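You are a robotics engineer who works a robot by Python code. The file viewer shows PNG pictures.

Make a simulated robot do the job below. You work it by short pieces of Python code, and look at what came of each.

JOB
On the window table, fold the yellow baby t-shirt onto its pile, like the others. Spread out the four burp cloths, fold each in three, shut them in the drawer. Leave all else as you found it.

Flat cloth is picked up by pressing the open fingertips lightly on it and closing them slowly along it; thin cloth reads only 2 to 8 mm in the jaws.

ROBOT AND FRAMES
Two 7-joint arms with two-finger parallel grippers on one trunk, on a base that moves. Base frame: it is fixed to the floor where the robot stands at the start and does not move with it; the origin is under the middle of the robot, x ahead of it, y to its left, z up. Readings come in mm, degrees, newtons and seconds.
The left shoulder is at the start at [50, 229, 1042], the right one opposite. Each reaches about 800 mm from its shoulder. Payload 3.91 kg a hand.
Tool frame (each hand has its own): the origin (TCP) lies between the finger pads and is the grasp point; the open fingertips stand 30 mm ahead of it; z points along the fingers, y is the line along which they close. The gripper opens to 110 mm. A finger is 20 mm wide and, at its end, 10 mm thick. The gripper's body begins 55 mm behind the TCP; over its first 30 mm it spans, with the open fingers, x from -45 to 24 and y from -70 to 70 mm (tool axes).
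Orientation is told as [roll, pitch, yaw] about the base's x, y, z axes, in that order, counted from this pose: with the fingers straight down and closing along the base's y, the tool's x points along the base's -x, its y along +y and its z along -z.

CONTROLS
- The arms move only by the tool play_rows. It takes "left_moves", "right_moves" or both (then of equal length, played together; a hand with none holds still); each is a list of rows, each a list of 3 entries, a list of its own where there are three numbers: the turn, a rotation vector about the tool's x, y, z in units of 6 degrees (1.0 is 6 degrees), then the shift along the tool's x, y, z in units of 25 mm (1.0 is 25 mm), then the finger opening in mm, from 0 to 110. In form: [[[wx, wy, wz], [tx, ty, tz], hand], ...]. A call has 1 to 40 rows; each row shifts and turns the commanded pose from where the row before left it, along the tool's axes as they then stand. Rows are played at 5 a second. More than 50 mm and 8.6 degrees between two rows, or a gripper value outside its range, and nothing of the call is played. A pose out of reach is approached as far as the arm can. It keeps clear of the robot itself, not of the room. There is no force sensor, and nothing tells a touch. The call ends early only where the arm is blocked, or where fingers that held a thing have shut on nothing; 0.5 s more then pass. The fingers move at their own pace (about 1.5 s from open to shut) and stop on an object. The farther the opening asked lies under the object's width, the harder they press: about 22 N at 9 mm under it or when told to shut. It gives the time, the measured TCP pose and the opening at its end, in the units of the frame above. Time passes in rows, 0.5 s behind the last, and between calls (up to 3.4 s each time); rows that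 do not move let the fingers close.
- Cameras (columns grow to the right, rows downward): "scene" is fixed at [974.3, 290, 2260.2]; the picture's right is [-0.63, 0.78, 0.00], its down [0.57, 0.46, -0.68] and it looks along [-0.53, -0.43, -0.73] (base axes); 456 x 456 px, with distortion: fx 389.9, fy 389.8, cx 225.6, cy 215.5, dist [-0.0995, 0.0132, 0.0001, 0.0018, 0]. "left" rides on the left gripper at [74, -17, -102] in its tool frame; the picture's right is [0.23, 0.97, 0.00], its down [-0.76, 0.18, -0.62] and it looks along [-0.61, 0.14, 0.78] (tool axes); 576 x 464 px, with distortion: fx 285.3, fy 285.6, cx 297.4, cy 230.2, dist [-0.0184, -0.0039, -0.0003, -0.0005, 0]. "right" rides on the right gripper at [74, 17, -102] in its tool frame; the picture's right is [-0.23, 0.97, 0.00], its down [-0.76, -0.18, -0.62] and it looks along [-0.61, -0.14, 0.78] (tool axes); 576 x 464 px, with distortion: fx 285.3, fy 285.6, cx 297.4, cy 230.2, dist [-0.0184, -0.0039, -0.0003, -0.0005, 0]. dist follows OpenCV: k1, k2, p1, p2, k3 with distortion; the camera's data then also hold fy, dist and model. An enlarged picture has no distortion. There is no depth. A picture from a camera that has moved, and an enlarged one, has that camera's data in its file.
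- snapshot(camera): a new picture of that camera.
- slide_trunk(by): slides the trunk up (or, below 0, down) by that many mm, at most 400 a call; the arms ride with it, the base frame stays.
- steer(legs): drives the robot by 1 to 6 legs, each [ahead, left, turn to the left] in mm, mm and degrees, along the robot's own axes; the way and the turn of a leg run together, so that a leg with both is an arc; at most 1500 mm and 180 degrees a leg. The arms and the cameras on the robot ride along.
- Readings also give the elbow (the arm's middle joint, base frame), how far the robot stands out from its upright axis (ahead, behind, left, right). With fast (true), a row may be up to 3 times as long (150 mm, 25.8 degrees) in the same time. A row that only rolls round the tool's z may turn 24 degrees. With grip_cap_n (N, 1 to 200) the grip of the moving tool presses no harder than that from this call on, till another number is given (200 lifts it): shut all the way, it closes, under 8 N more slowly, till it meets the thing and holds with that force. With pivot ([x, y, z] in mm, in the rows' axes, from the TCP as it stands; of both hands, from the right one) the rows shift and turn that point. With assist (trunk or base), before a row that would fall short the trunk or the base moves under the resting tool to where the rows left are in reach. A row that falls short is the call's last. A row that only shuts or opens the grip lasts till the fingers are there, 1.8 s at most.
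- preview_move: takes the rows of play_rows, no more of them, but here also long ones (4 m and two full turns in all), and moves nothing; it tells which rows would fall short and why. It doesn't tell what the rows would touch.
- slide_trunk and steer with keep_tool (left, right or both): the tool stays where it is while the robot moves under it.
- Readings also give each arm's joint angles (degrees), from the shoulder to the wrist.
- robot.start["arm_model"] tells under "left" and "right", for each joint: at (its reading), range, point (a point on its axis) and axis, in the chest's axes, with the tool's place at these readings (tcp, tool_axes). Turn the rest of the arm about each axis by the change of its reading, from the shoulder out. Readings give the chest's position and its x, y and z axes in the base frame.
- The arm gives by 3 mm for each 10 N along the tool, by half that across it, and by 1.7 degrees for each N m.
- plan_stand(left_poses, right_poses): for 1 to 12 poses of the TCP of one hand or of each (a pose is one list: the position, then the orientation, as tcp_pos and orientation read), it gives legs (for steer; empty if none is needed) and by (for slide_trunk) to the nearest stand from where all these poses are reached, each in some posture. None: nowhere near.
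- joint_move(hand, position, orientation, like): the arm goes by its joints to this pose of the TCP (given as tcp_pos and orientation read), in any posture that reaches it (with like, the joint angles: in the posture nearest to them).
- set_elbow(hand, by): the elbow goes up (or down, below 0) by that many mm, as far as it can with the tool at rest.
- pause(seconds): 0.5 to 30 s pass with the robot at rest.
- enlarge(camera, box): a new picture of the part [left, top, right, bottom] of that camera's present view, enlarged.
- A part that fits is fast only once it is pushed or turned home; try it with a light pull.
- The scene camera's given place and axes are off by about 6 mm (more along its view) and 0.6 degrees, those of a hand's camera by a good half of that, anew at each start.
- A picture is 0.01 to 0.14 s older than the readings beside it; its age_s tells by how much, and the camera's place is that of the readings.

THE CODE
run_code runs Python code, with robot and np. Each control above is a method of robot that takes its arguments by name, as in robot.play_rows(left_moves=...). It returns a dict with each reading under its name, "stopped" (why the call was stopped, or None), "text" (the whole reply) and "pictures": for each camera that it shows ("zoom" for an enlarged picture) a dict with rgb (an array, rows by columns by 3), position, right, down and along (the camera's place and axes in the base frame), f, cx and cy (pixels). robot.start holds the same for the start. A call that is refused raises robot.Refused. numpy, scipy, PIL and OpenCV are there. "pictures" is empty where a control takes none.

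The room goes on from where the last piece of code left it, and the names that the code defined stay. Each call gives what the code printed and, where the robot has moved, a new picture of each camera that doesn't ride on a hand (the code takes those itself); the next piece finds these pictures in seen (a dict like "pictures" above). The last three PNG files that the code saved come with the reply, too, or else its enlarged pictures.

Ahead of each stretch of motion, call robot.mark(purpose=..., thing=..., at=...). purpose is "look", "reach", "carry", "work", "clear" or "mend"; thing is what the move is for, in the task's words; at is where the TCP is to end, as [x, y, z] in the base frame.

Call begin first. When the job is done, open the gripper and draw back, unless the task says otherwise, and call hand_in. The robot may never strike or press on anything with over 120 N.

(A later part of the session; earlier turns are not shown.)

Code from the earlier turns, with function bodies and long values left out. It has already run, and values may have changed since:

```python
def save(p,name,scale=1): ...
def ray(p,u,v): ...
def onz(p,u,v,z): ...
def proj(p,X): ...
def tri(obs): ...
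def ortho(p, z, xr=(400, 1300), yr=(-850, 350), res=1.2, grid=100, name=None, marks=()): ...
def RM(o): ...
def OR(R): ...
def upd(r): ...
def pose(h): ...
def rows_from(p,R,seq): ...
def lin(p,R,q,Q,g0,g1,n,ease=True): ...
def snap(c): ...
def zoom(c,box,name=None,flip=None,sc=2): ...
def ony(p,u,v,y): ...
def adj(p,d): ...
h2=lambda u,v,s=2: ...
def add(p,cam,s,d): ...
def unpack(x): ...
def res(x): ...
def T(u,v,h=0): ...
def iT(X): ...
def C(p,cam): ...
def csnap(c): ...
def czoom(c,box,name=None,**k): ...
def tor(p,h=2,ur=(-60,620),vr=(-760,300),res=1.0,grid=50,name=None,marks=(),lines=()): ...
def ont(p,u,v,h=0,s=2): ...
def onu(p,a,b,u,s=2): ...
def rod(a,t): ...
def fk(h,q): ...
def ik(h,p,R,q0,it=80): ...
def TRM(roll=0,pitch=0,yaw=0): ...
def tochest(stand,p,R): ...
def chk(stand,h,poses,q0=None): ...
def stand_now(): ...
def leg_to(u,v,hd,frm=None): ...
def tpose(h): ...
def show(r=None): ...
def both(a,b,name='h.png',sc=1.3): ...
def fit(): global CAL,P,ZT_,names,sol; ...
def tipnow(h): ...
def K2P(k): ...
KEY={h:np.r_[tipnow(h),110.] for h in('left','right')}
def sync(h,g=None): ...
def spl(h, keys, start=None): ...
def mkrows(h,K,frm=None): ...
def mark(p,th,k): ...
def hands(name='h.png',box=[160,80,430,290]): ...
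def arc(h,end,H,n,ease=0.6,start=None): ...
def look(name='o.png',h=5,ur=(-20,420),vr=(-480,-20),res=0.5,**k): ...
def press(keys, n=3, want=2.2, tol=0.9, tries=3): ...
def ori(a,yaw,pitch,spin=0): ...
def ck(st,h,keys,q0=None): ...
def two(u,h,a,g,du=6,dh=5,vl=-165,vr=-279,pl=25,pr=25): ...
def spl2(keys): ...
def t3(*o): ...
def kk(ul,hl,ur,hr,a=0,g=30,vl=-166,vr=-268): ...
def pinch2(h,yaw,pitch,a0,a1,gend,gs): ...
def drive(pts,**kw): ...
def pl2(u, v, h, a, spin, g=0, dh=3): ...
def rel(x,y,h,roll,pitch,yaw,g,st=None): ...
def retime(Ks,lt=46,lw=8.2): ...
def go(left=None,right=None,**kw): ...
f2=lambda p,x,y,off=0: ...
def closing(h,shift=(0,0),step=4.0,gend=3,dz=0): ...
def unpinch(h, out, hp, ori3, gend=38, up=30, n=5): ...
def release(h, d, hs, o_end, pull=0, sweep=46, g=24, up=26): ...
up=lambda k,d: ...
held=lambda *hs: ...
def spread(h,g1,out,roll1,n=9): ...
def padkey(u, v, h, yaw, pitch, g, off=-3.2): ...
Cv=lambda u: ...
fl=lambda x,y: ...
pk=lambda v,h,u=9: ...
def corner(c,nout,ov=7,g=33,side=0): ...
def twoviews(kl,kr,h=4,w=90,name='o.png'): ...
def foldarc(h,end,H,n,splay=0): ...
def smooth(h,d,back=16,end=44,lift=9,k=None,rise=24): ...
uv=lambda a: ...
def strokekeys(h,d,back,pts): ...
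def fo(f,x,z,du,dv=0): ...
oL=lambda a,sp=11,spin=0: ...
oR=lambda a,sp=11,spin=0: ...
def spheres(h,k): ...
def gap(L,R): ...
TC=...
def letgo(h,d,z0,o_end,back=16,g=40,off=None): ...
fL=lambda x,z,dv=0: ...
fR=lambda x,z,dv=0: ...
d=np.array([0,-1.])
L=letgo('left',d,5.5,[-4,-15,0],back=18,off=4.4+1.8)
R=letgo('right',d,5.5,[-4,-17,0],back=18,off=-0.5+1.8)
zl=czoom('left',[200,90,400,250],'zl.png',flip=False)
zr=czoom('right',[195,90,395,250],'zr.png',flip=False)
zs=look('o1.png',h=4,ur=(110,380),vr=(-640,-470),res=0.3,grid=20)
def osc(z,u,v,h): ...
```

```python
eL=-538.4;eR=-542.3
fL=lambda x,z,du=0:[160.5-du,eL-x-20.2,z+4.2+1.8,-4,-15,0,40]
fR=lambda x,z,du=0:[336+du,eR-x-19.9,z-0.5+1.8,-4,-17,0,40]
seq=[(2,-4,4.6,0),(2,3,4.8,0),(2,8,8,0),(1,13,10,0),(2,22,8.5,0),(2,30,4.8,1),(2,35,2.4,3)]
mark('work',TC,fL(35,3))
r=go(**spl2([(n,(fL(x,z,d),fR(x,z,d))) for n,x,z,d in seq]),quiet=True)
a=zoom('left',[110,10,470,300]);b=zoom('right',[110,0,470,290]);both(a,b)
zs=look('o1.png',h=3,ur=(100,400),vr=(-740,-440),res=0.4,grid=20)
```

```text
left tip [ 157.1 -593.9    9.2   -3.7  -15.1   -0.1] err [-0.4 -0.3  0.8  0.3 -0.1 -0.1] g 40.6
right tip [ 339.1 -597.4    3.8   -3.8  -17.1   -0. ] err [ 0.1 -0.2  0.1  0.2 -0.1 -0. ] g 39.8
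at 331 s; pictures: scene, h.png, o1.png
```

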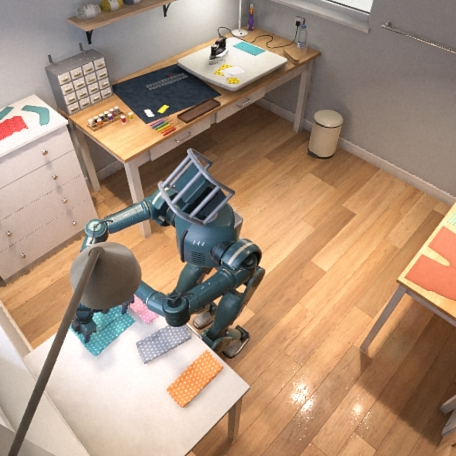

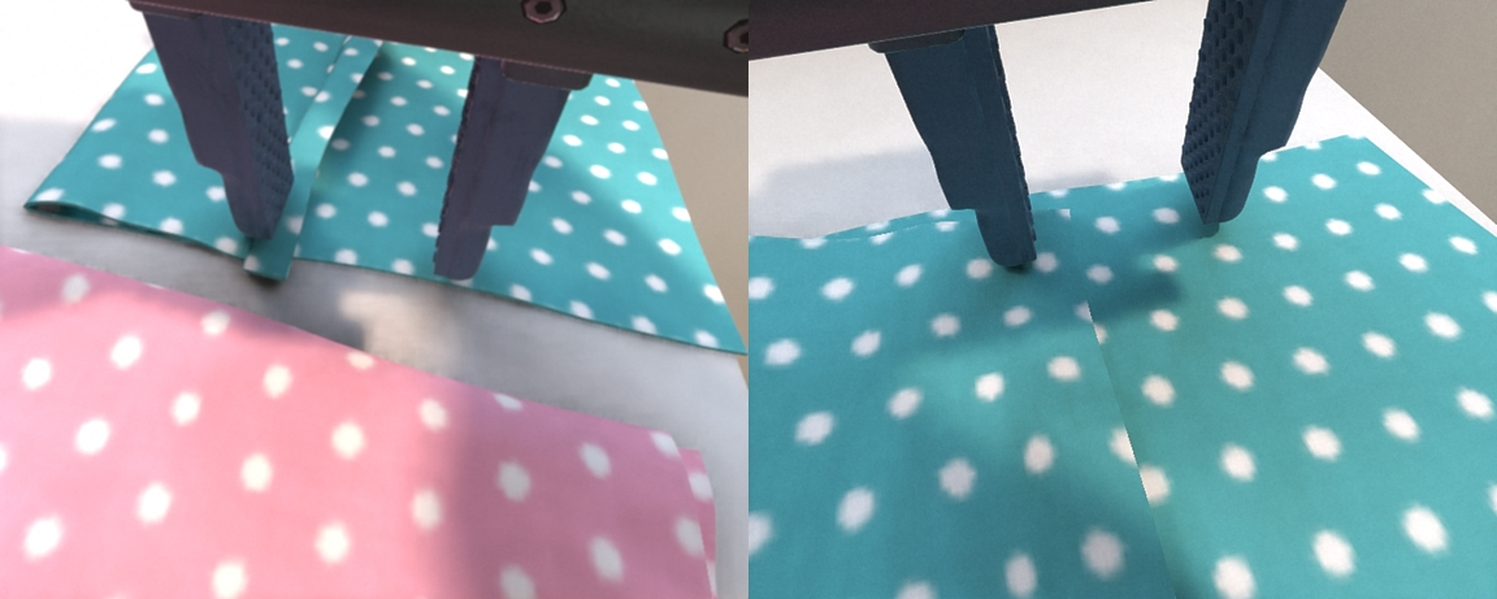

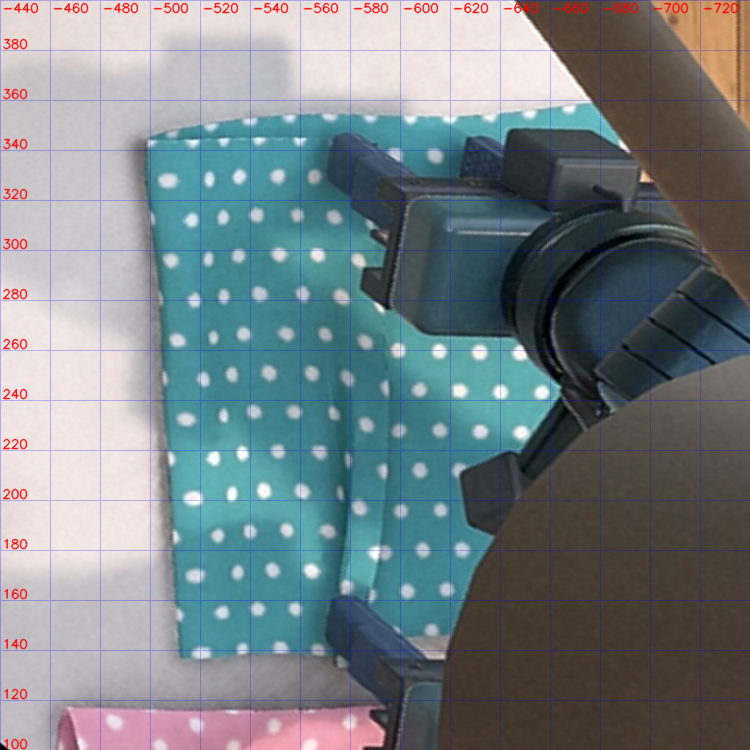

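```python
k=KEY['left'].copy();k1=k.copy();k1[1]+=16;k1[0]+=2;k1[2]-=1.2
mark('mend',TC,k1)
r=go(left=spl('left',[(1,up(k,-1.2)),(3,k1)]),quiet=True)
kl=[163,-664,4.0,0,-16,2,36];kr=[341,-666,-1.0,0,-19,0,36]
mark('reach',TC,kl)
L=spl('left',[(2,[160,-581,26,-3,-15,0,40]),(5,up(kl,24))]);R=spl('right',[(2,[339,-600,22,-3,-17,0,40]),(5,up(kr,24))])
print(gap(L,R))
r=go(left=L,right=R,quiet=True)
twoviews(kl,kr,h=1.5,w=70)
a=zoom('left',[160,60,560,380]);b=zoom('right',[160,0,560,320]);both(a,b)
zs=look('o1.png',h=3,ur=(100,400),vr=(-740,-440),res=0.4,grid=20)
```

```text
left tip [ 158.5 -579.2    9.1   -3.9  -15.1   -0.2] err [-1.  -1.6  1.9  0.1 -0.1 -0.2] g 40.3
[17 16 16 16 15 15 16]
left tip [ 162.7 -664.    27.7   -0.1  -15.8    2.1] err [-0.3 -0.  -0.3 -0.1  0.2  0.1] g 37.4
right tip [ 340.7 -665.9   22.8   -0.1  -18.9   -0.1] err [-0.3  0.1 -0.2 -0.1  0.1 -0.1] g 37.0
at 334 s; pictures: scene, o.png, h.png, o1.png
```

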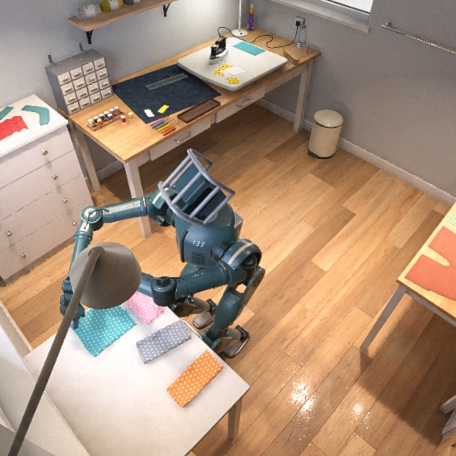

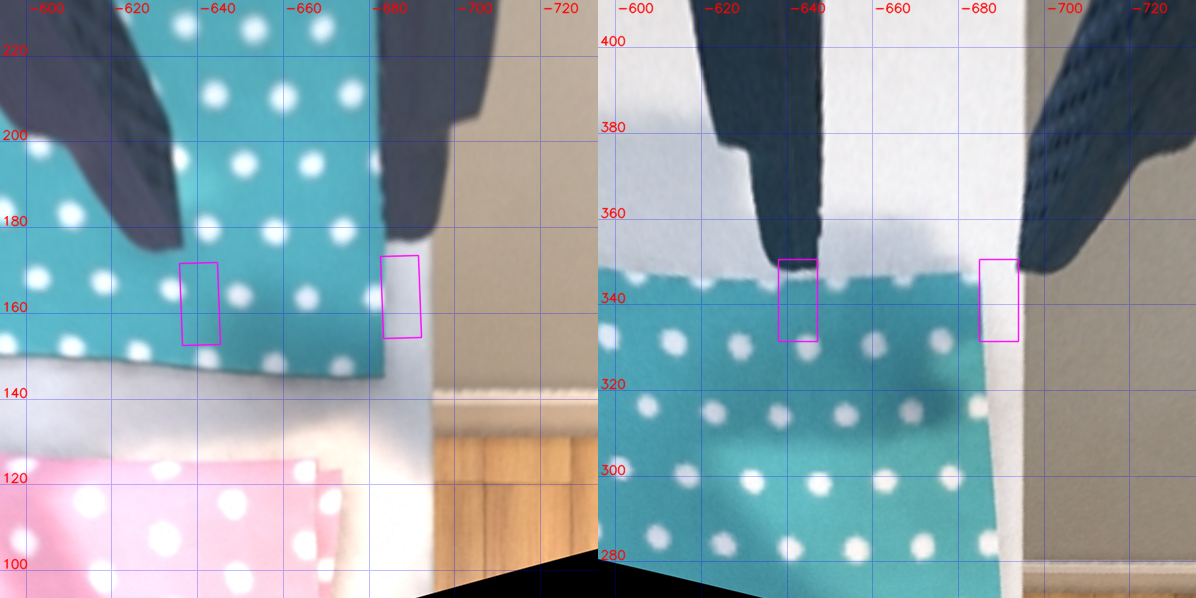

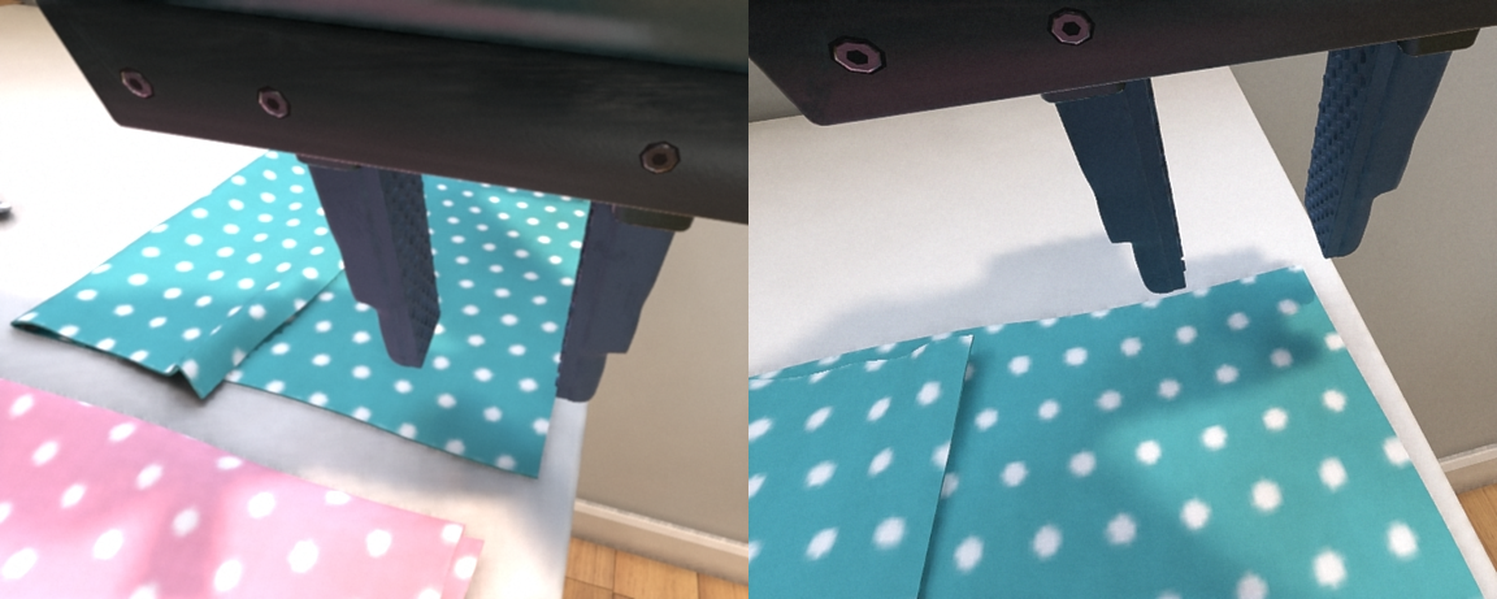

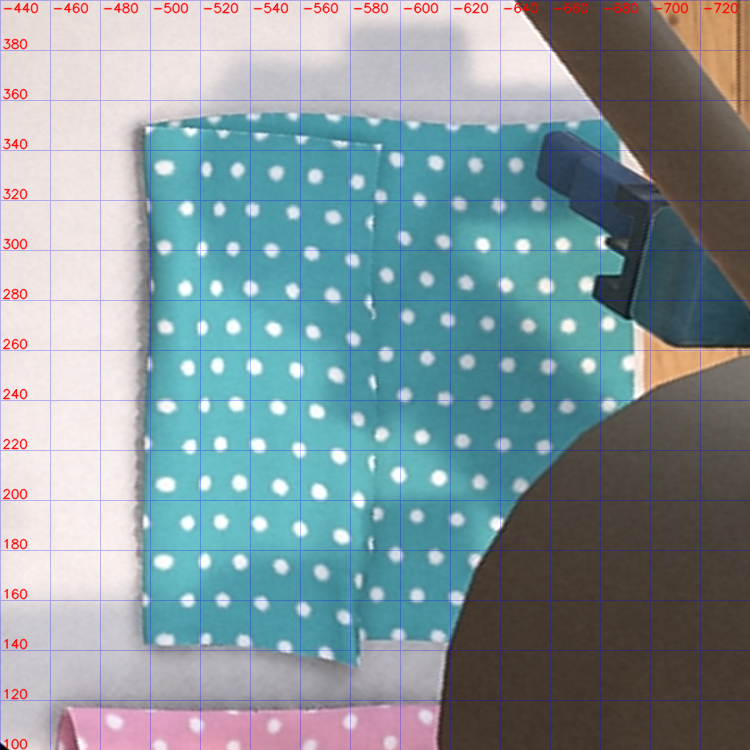

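```python
kl=[165,-660,4.0,0,-16,2,36];kr=[340,-662.5,-1.0,0,-19,0,36]
r=press(dict(left=kl,right=kr),n=4,want=2.2)
r=go(left=closing('left',shift=(-0.5,15)),right=closing('right',shift=(0,15)),quiet=True)
print(held('left','right'))
if held('left','right'):
    el=[166,-541,19.5,-32,-16,-1,0];er=[342,-543,15,-32,-19,0,0]
    L=arc('left',el,61,12);R=arc('right',er,56.5,12);print(gap(L,R))
    mark('work',TC,el)
    r=go(left=L,right=R)
a=zoom('left',[110,10,470,300]);b=zoom('right',[110,10,470,300]);both(a,b)
zs=look('o1.png',h=5,ur=(100,400),vr=(-740,-440),res=0.4,grid=20)
```

```text
left tip [ 164.5 -660.4    6.    -0.2  -16.     2.2] err [-0.5 -0.4  2.  -0.2  0.   0.2] g 34.3
right tip [ 339.7 -662.1    1.    -0.1  -19.3   -0.1] err [-0.3  0.4  2.  -0.1 -0.3 -0.1] g 36.0
left tip [ 164.2 -645.7    5.6    0.1  -15.9    2. ] err [-0.3 -0.7  1.6  0.1  0.1 -0. ] g 2.4
right tip [ 339.5 -646.9    1.1    0.4  -19.1   -0.1] err [-0.5  0.6  2.1  0.4 -0.1 -0.1] g 2.4
True
[13 14 15 16 14 13 12 11 10 10  9  9]
left 12 rows, max step 19.5 3.5
right 12 rows, max step 19.5 3.4
left tip [ 165.8 -540.8   19.1  -31.9  -15.9   -1. ] err [-0.2  0.2 -0.4  0.1  0.1 -0. ] g 2.4
right tip [ 341.8 -543.2   14.9  -31.9  -19.3    0.1] err [-0.2 -0.2 -0.1  0.1 -0.3  0.1] g 2.4
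at 342 s; pictures: scene, h.png, o1.png
```

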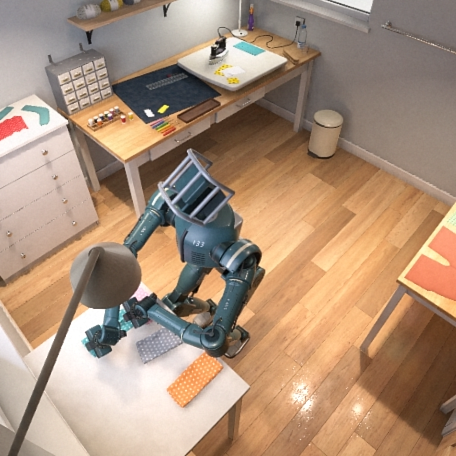

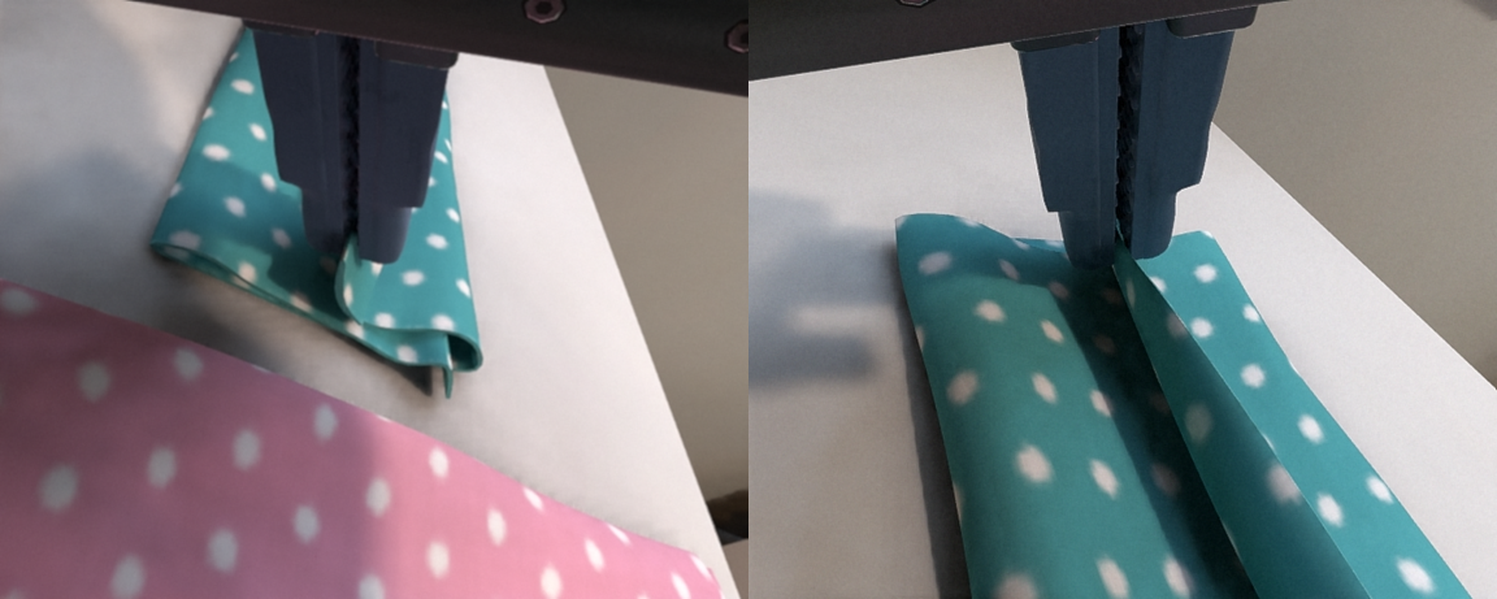

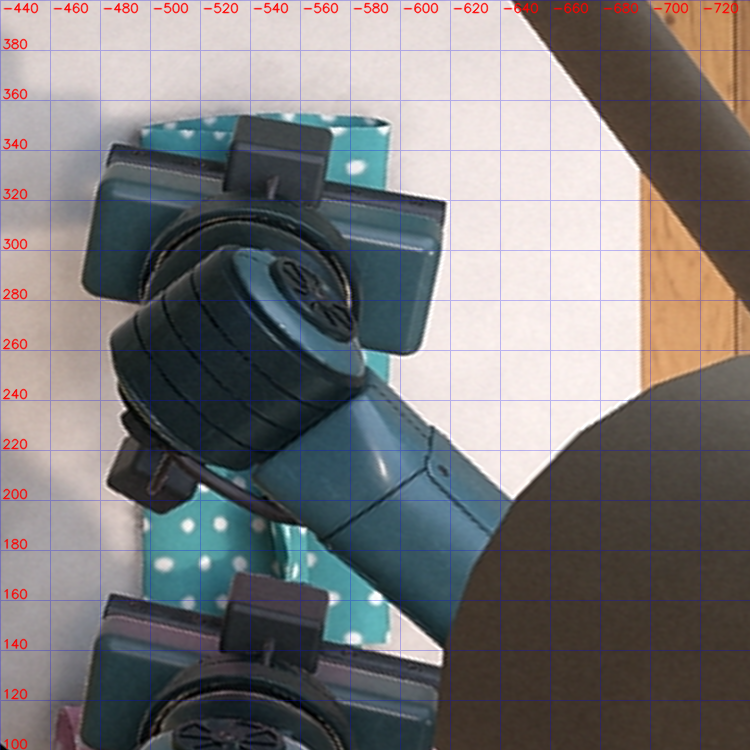

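```python
d=np.array([0,1.])
mark('clear',TC,KEY['left'])
L=letgo('left',d,7,[4,-14,0],back=18,off=4.2+1.8);R=letgo('right',d,7,[4,-16,0],back=18,off=-0.6+1.8)
r=go(left=L,right=R,quiet=True)
zl=czoom('left',[200,90,400,250],'zl.png',flip=False)
zr=czoom('right',[195,90,395,250],'zr.png',flip=False)
zs=look('o1.png',h=6,ur=(110,380),vr=(-640,-470),res=0.3,grid=20)
```

```text
left tip [ 165.4 -538.8   13.     4.   -13.9   -0. ] err [-0.6  0.2  0.   0.   0.1 -0. ] g 40.3
right tip [ 341.5 -541.1    8.3    3.9  -16.    -0. ] err [-0.5 -0.1  0.1 -0.1  0.  -0. ] g 40.3
at 344 s; pictures: scene, zl.png, zr.png, o1.png
```

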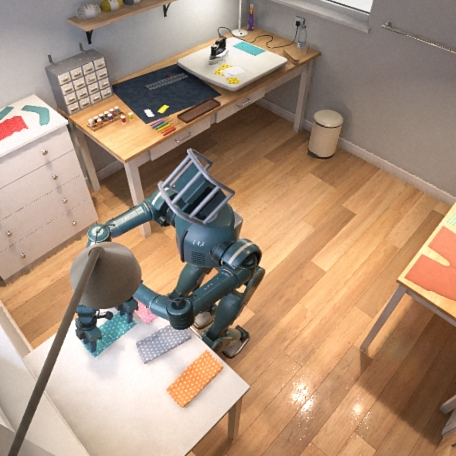

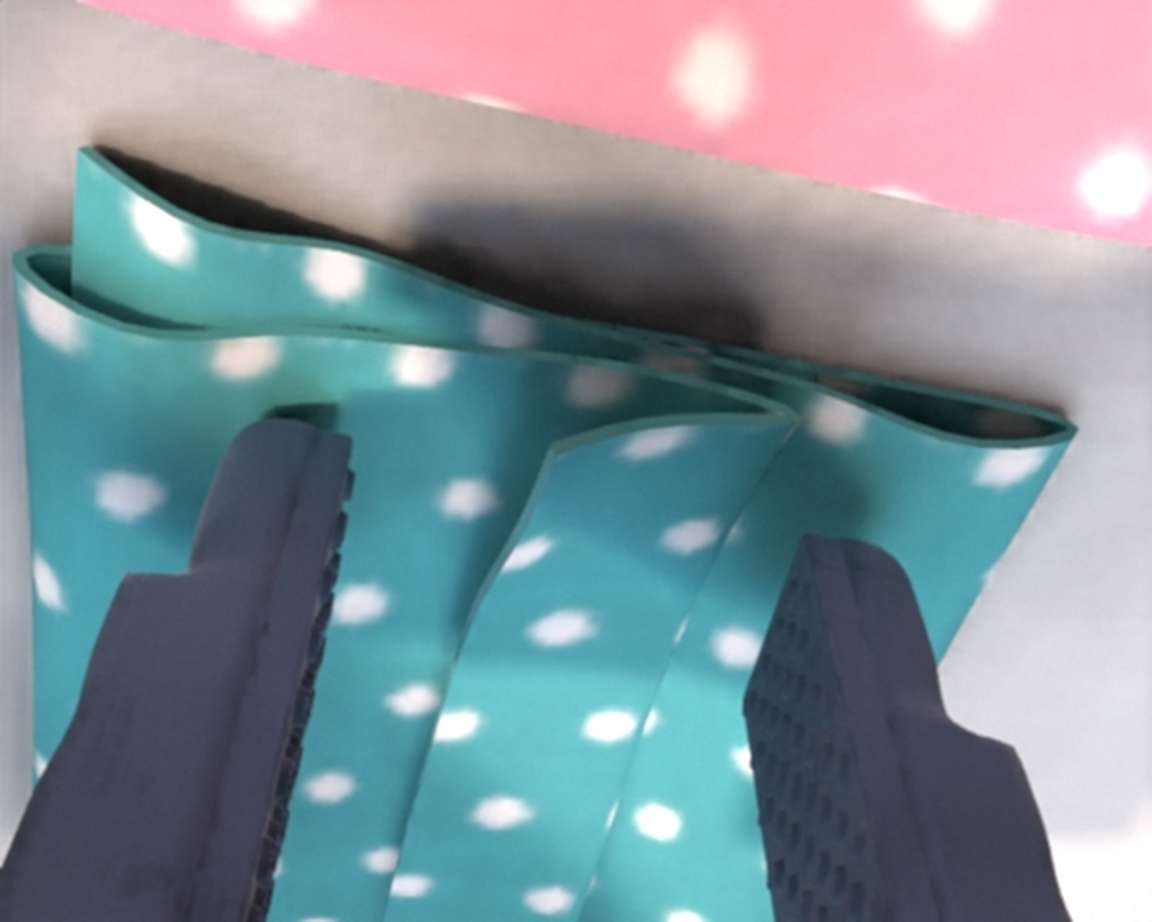

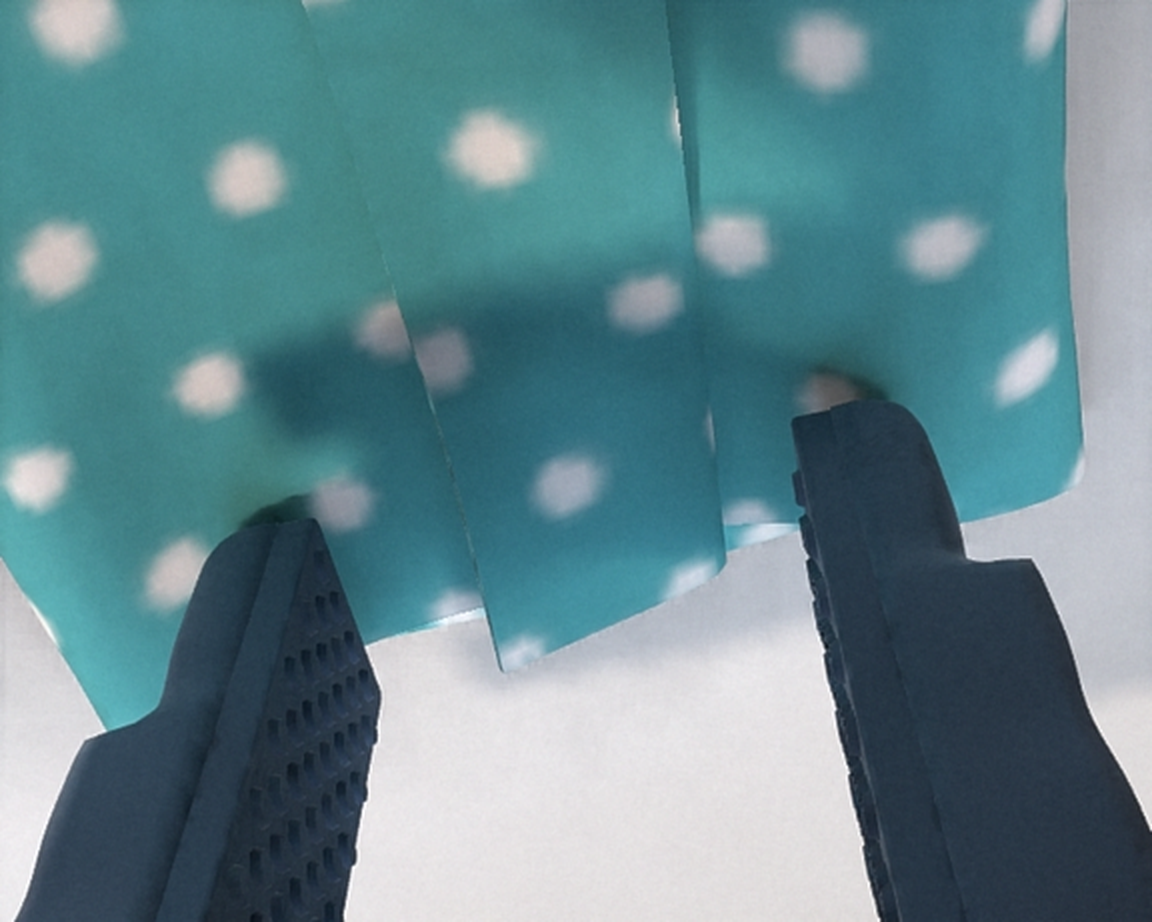

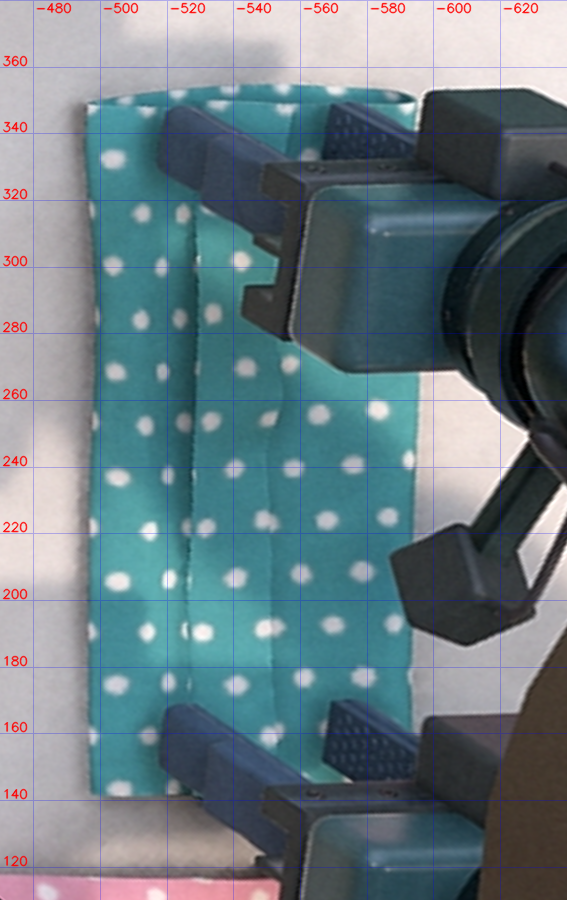

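```python
print([ont(zl,*p,h=17).round(1) for p in[(552,447),(490,590),(440,720)]],[ont(zl,*p,h=9).round(1) for p in[(797,416),(700,590)]])
print([ont(zr,*p,h=8).round(1) for p in[(725,565),(710,400),(690,200)]],[ont(zr,*p,h=11).round(1) for p in[(502,670),(430,400)]])
eL=ont(zl,500,570,h=17)[1];eR=ont(zr,712,420,h=8)[1]+0.3;print(eL,eR)
fL=lambda x,z,du=0:[164-du,eL+x+20.1,z+4.2+1.8,4,-13,0,40]
fR=lambda x,z,du=0:[340+du,eR+x+20.1,z-0.9+1.8,4,-14,0,40]
L=spl('left',[(2,fL(-5,7.5)),(3,fL(3,8)),(2,fL(8,11)),(1,fL(12,13))]);R=spl('right',[(2,fR(-3,5.5)),(3,fR(4,5.5)),(2,fR(9,10)),(1,fR(12,13))])
print(gap(L,R))
mark('work',TC,L[-1])
r=go(left=L,right=R,quiet=True)
a=zoom('left',[110,10,470,300]);b=zoom('right',[110,0,470,290]);both(a,b)
zs=look('o1.png',h=6,ur=(110,380),vr=(-640,-470),res=0.3,grid=20)
```

```text
[array([ 147., -545.,   17.]), array([ 164.5, -546.7,   17. ]), array([ 183.6, -547.9,   17. ])] [array([ 145.4, -523.1,    9. ]), array([ 167.9, -525. ,    9. ])]
[array([ 347.5, -530.4,    8. ]), array([ 327.6, -529.1,    8. ]), array([ 308.5, -528. ,    8. ])] [array([ 351.5, -553.3,   11. ]), array([ 318.3, -551.1,   11. ])]
-546.2765723557376 -528.916876173728
[17 16 16 16 16 16 16 16]
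left tip [ 163.8 -514.    18.7    4.   -13.2   -0.1] err [-0.2  0.1 -0.3  0.  -0.2 -0.1] g 40.3
right tip [ 339.8 -496.4   14.     4.2  -13.8   -0.1] err [-0.2  0.4  0.1  0.2  0.2 -0.1] g 40.3
at 346 s; pictures: scene, h.png, o1.png
```

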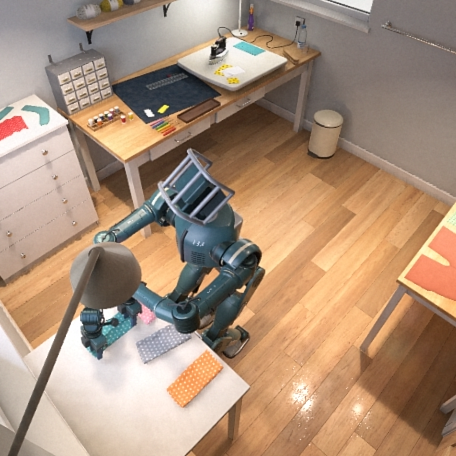

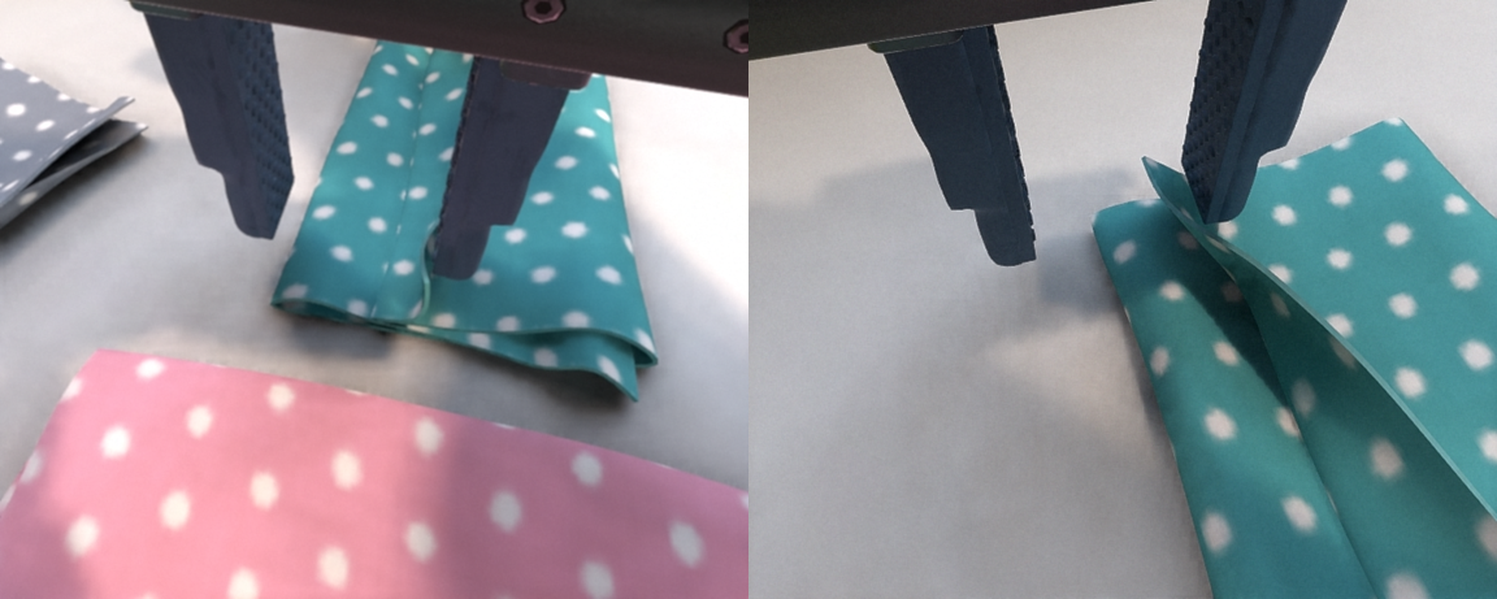

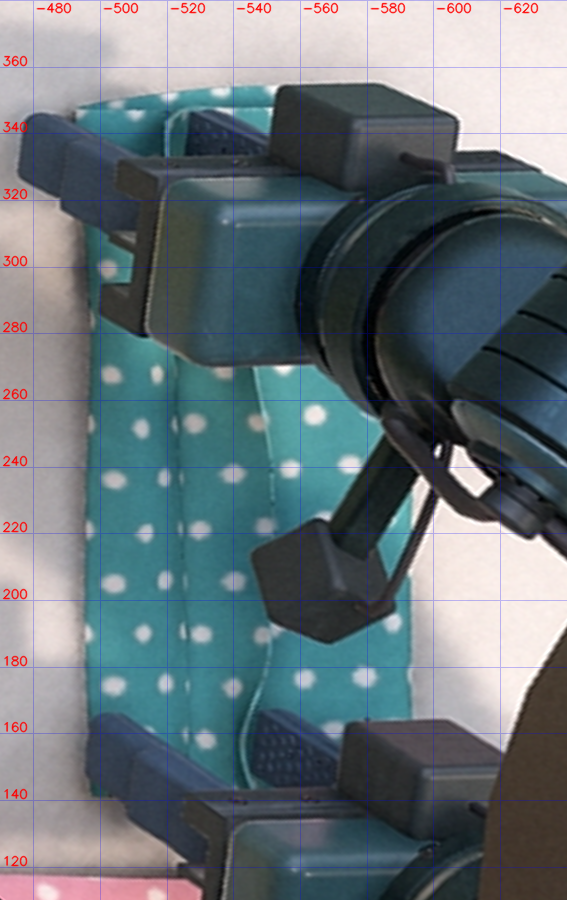

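```python
L=spl('left',[(2,fL(22,11.5)),(2,fL(30,7.5,1)),(2,fL(35,4,2.5))]);R=spl('right',[(2,fR(15,12)),(2,fR(21,8,1)),(2,fR(24,4,2.5))])
mark('work',TC,L[-1])
r=go(left=L,right=R,quiet=True)
a=zoom('left',[110,10,470,300]);b=zoom('right',[110,0,470,290]);both(a,b)
zs=look('o1.png',h=6,ur=(110,380),vr=(-640,-470),res=0.3,grid=20)
```

```text
left tip [ 161.  -491.7   10.7    3.9  -13.2   -0. ] err [-0.5 -0.5  0.7 -0.1 -0.2 -0. ] g 40.3
right tip [ 342.3 -485.4    4.7    4.2  -13.8   -0.1] err [-0.2 -0.6 -0.2  0.2  0.2 -0.1] g 40.3
at 347 s; pictures: scene, h.png, o1.png
```

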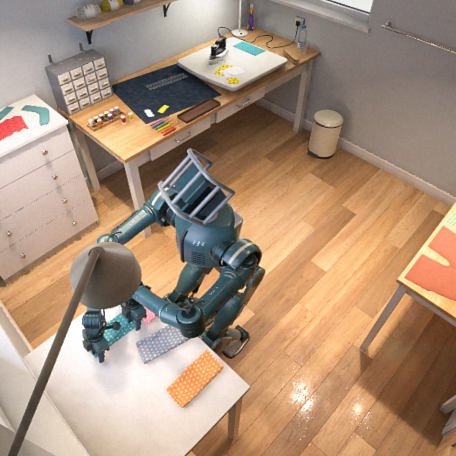

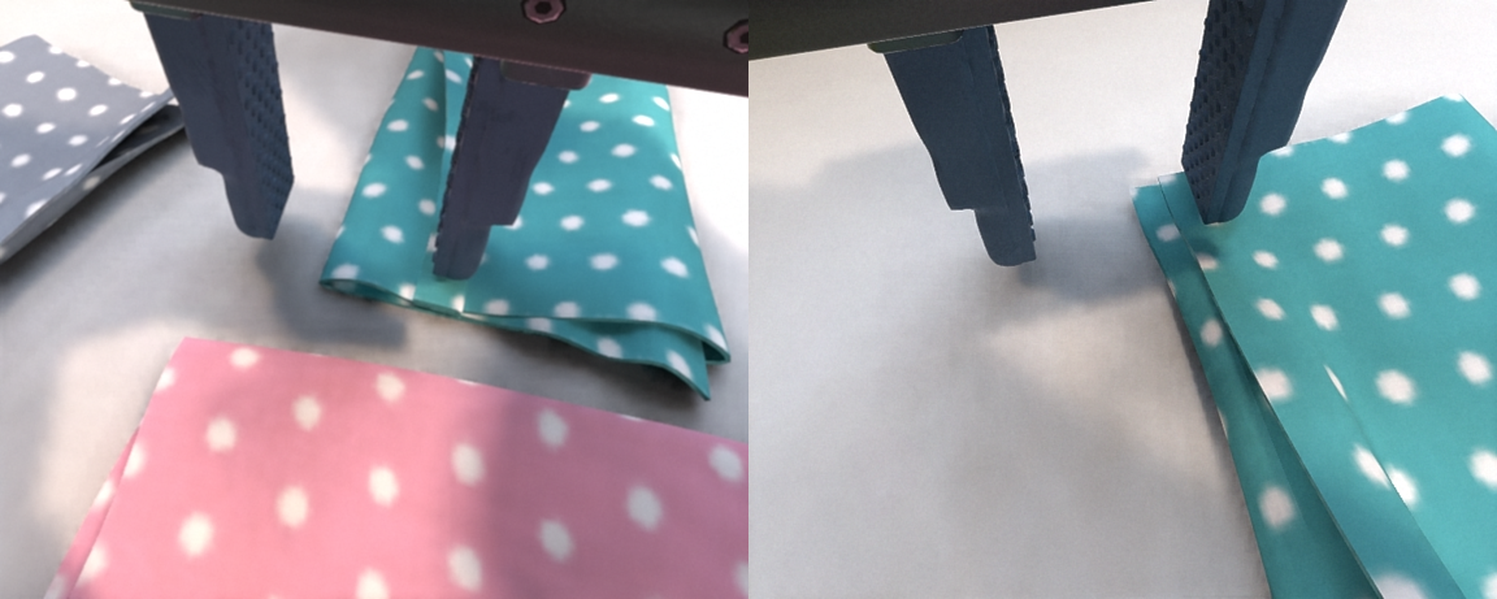

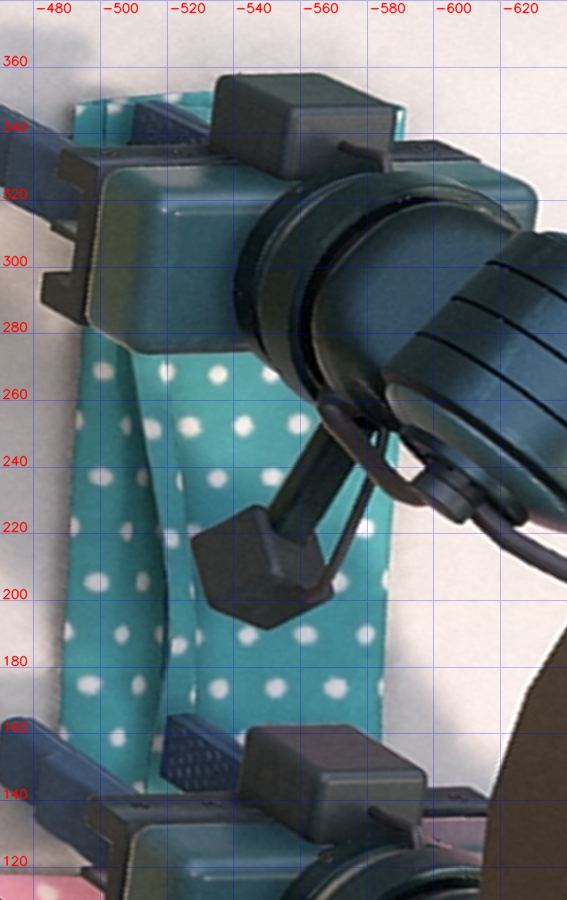

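```python
kl=[150,-478,48,0,-11,6,38];kr=[338,-492,44,0,-12,-4,38]
mark('clear',TC,kl)
L=spl('left',[(2,[160,-489,27,3,-13,0,40]),(2,kl)]);R=spl('right',[(2,[342,-486,22,3,-14,0,40]),(2,kr)])
r=go(left=L,right=R,quiet=True)
a=zoom('left',[110,60,470,350]);b=zoom('right',[110,0,470,290]);both(a,b)
zs=look('o1.png',h=6,ur=(110,380),vr=(-640,-470),res=0.3,grid=20)
```

```text
left tip [ 149.9 -478.1   48.1    0.   -11.     6.1] err [-0.1 -0.1  0.1  0.   0.   0.1] g 37.2
right tip [ 337.4 -492.3   43.9    0.3  -11.9   -3.9] err [-0.6 -0.3 -0.1  0.3  0.1  0.1] g 37.2
at 349 s; pictures: scene, h.png, o1.png
```

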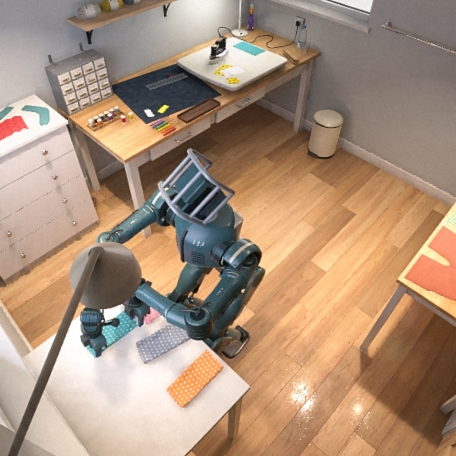

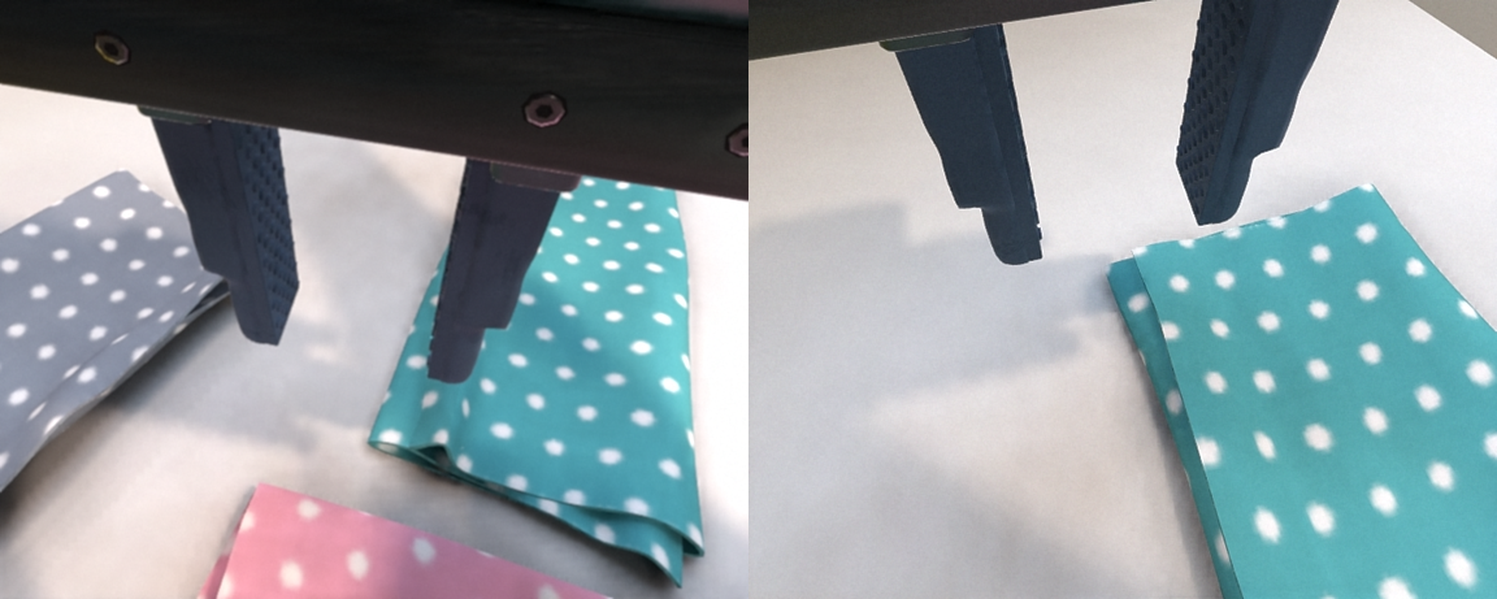

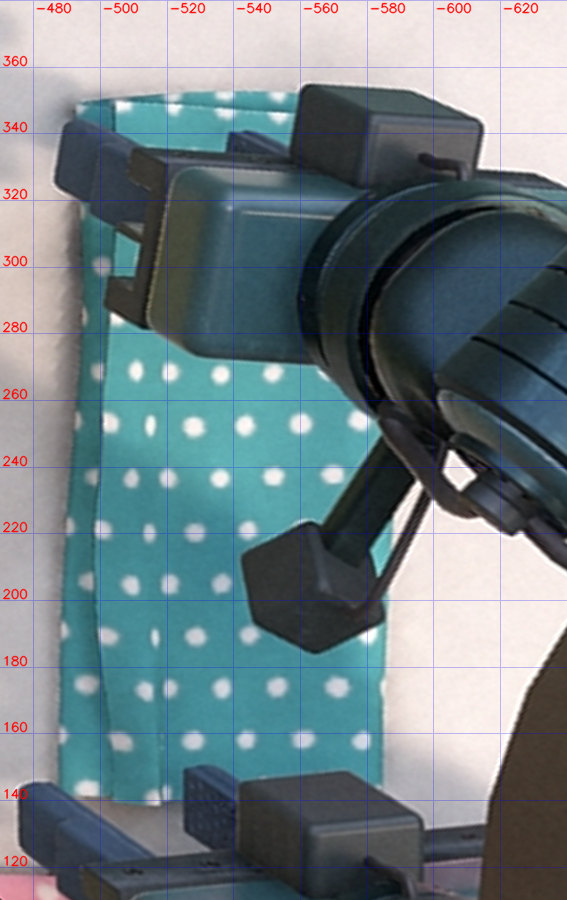

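```python
mark('reach','drawer',[-88,-462,78,0,-11,6,38])
drive([(-520,-480,0)])
zl=czoom('left',[330,90,576,288],'zl.png',flip=False)
zs=czoom('scene',[165,295,215,345],'zs.png')
z2=look('o1.png',h=6,ur=(-100,400),vr=(-730,0),res=0.7)
```

```text
left [ -99.8 -461.6   78.3] [ -0.1 -11.1   6.2] g 37.2 j [ 102   18 -103  105  -92   79  -87] el [-182. -174.  320.]
right [  87.4 -473.9   74.7] [  0.3 -12.1  -3.6] g 37.2 j [  93   -2  -98   46  -91   79 -128] el [-168. -680.  275.]
stand [-525.6 -481.1   -0.1 1041.3] t 350.2
at 350 s; pictures: scene, zl.png, zs.png, o1.png
```

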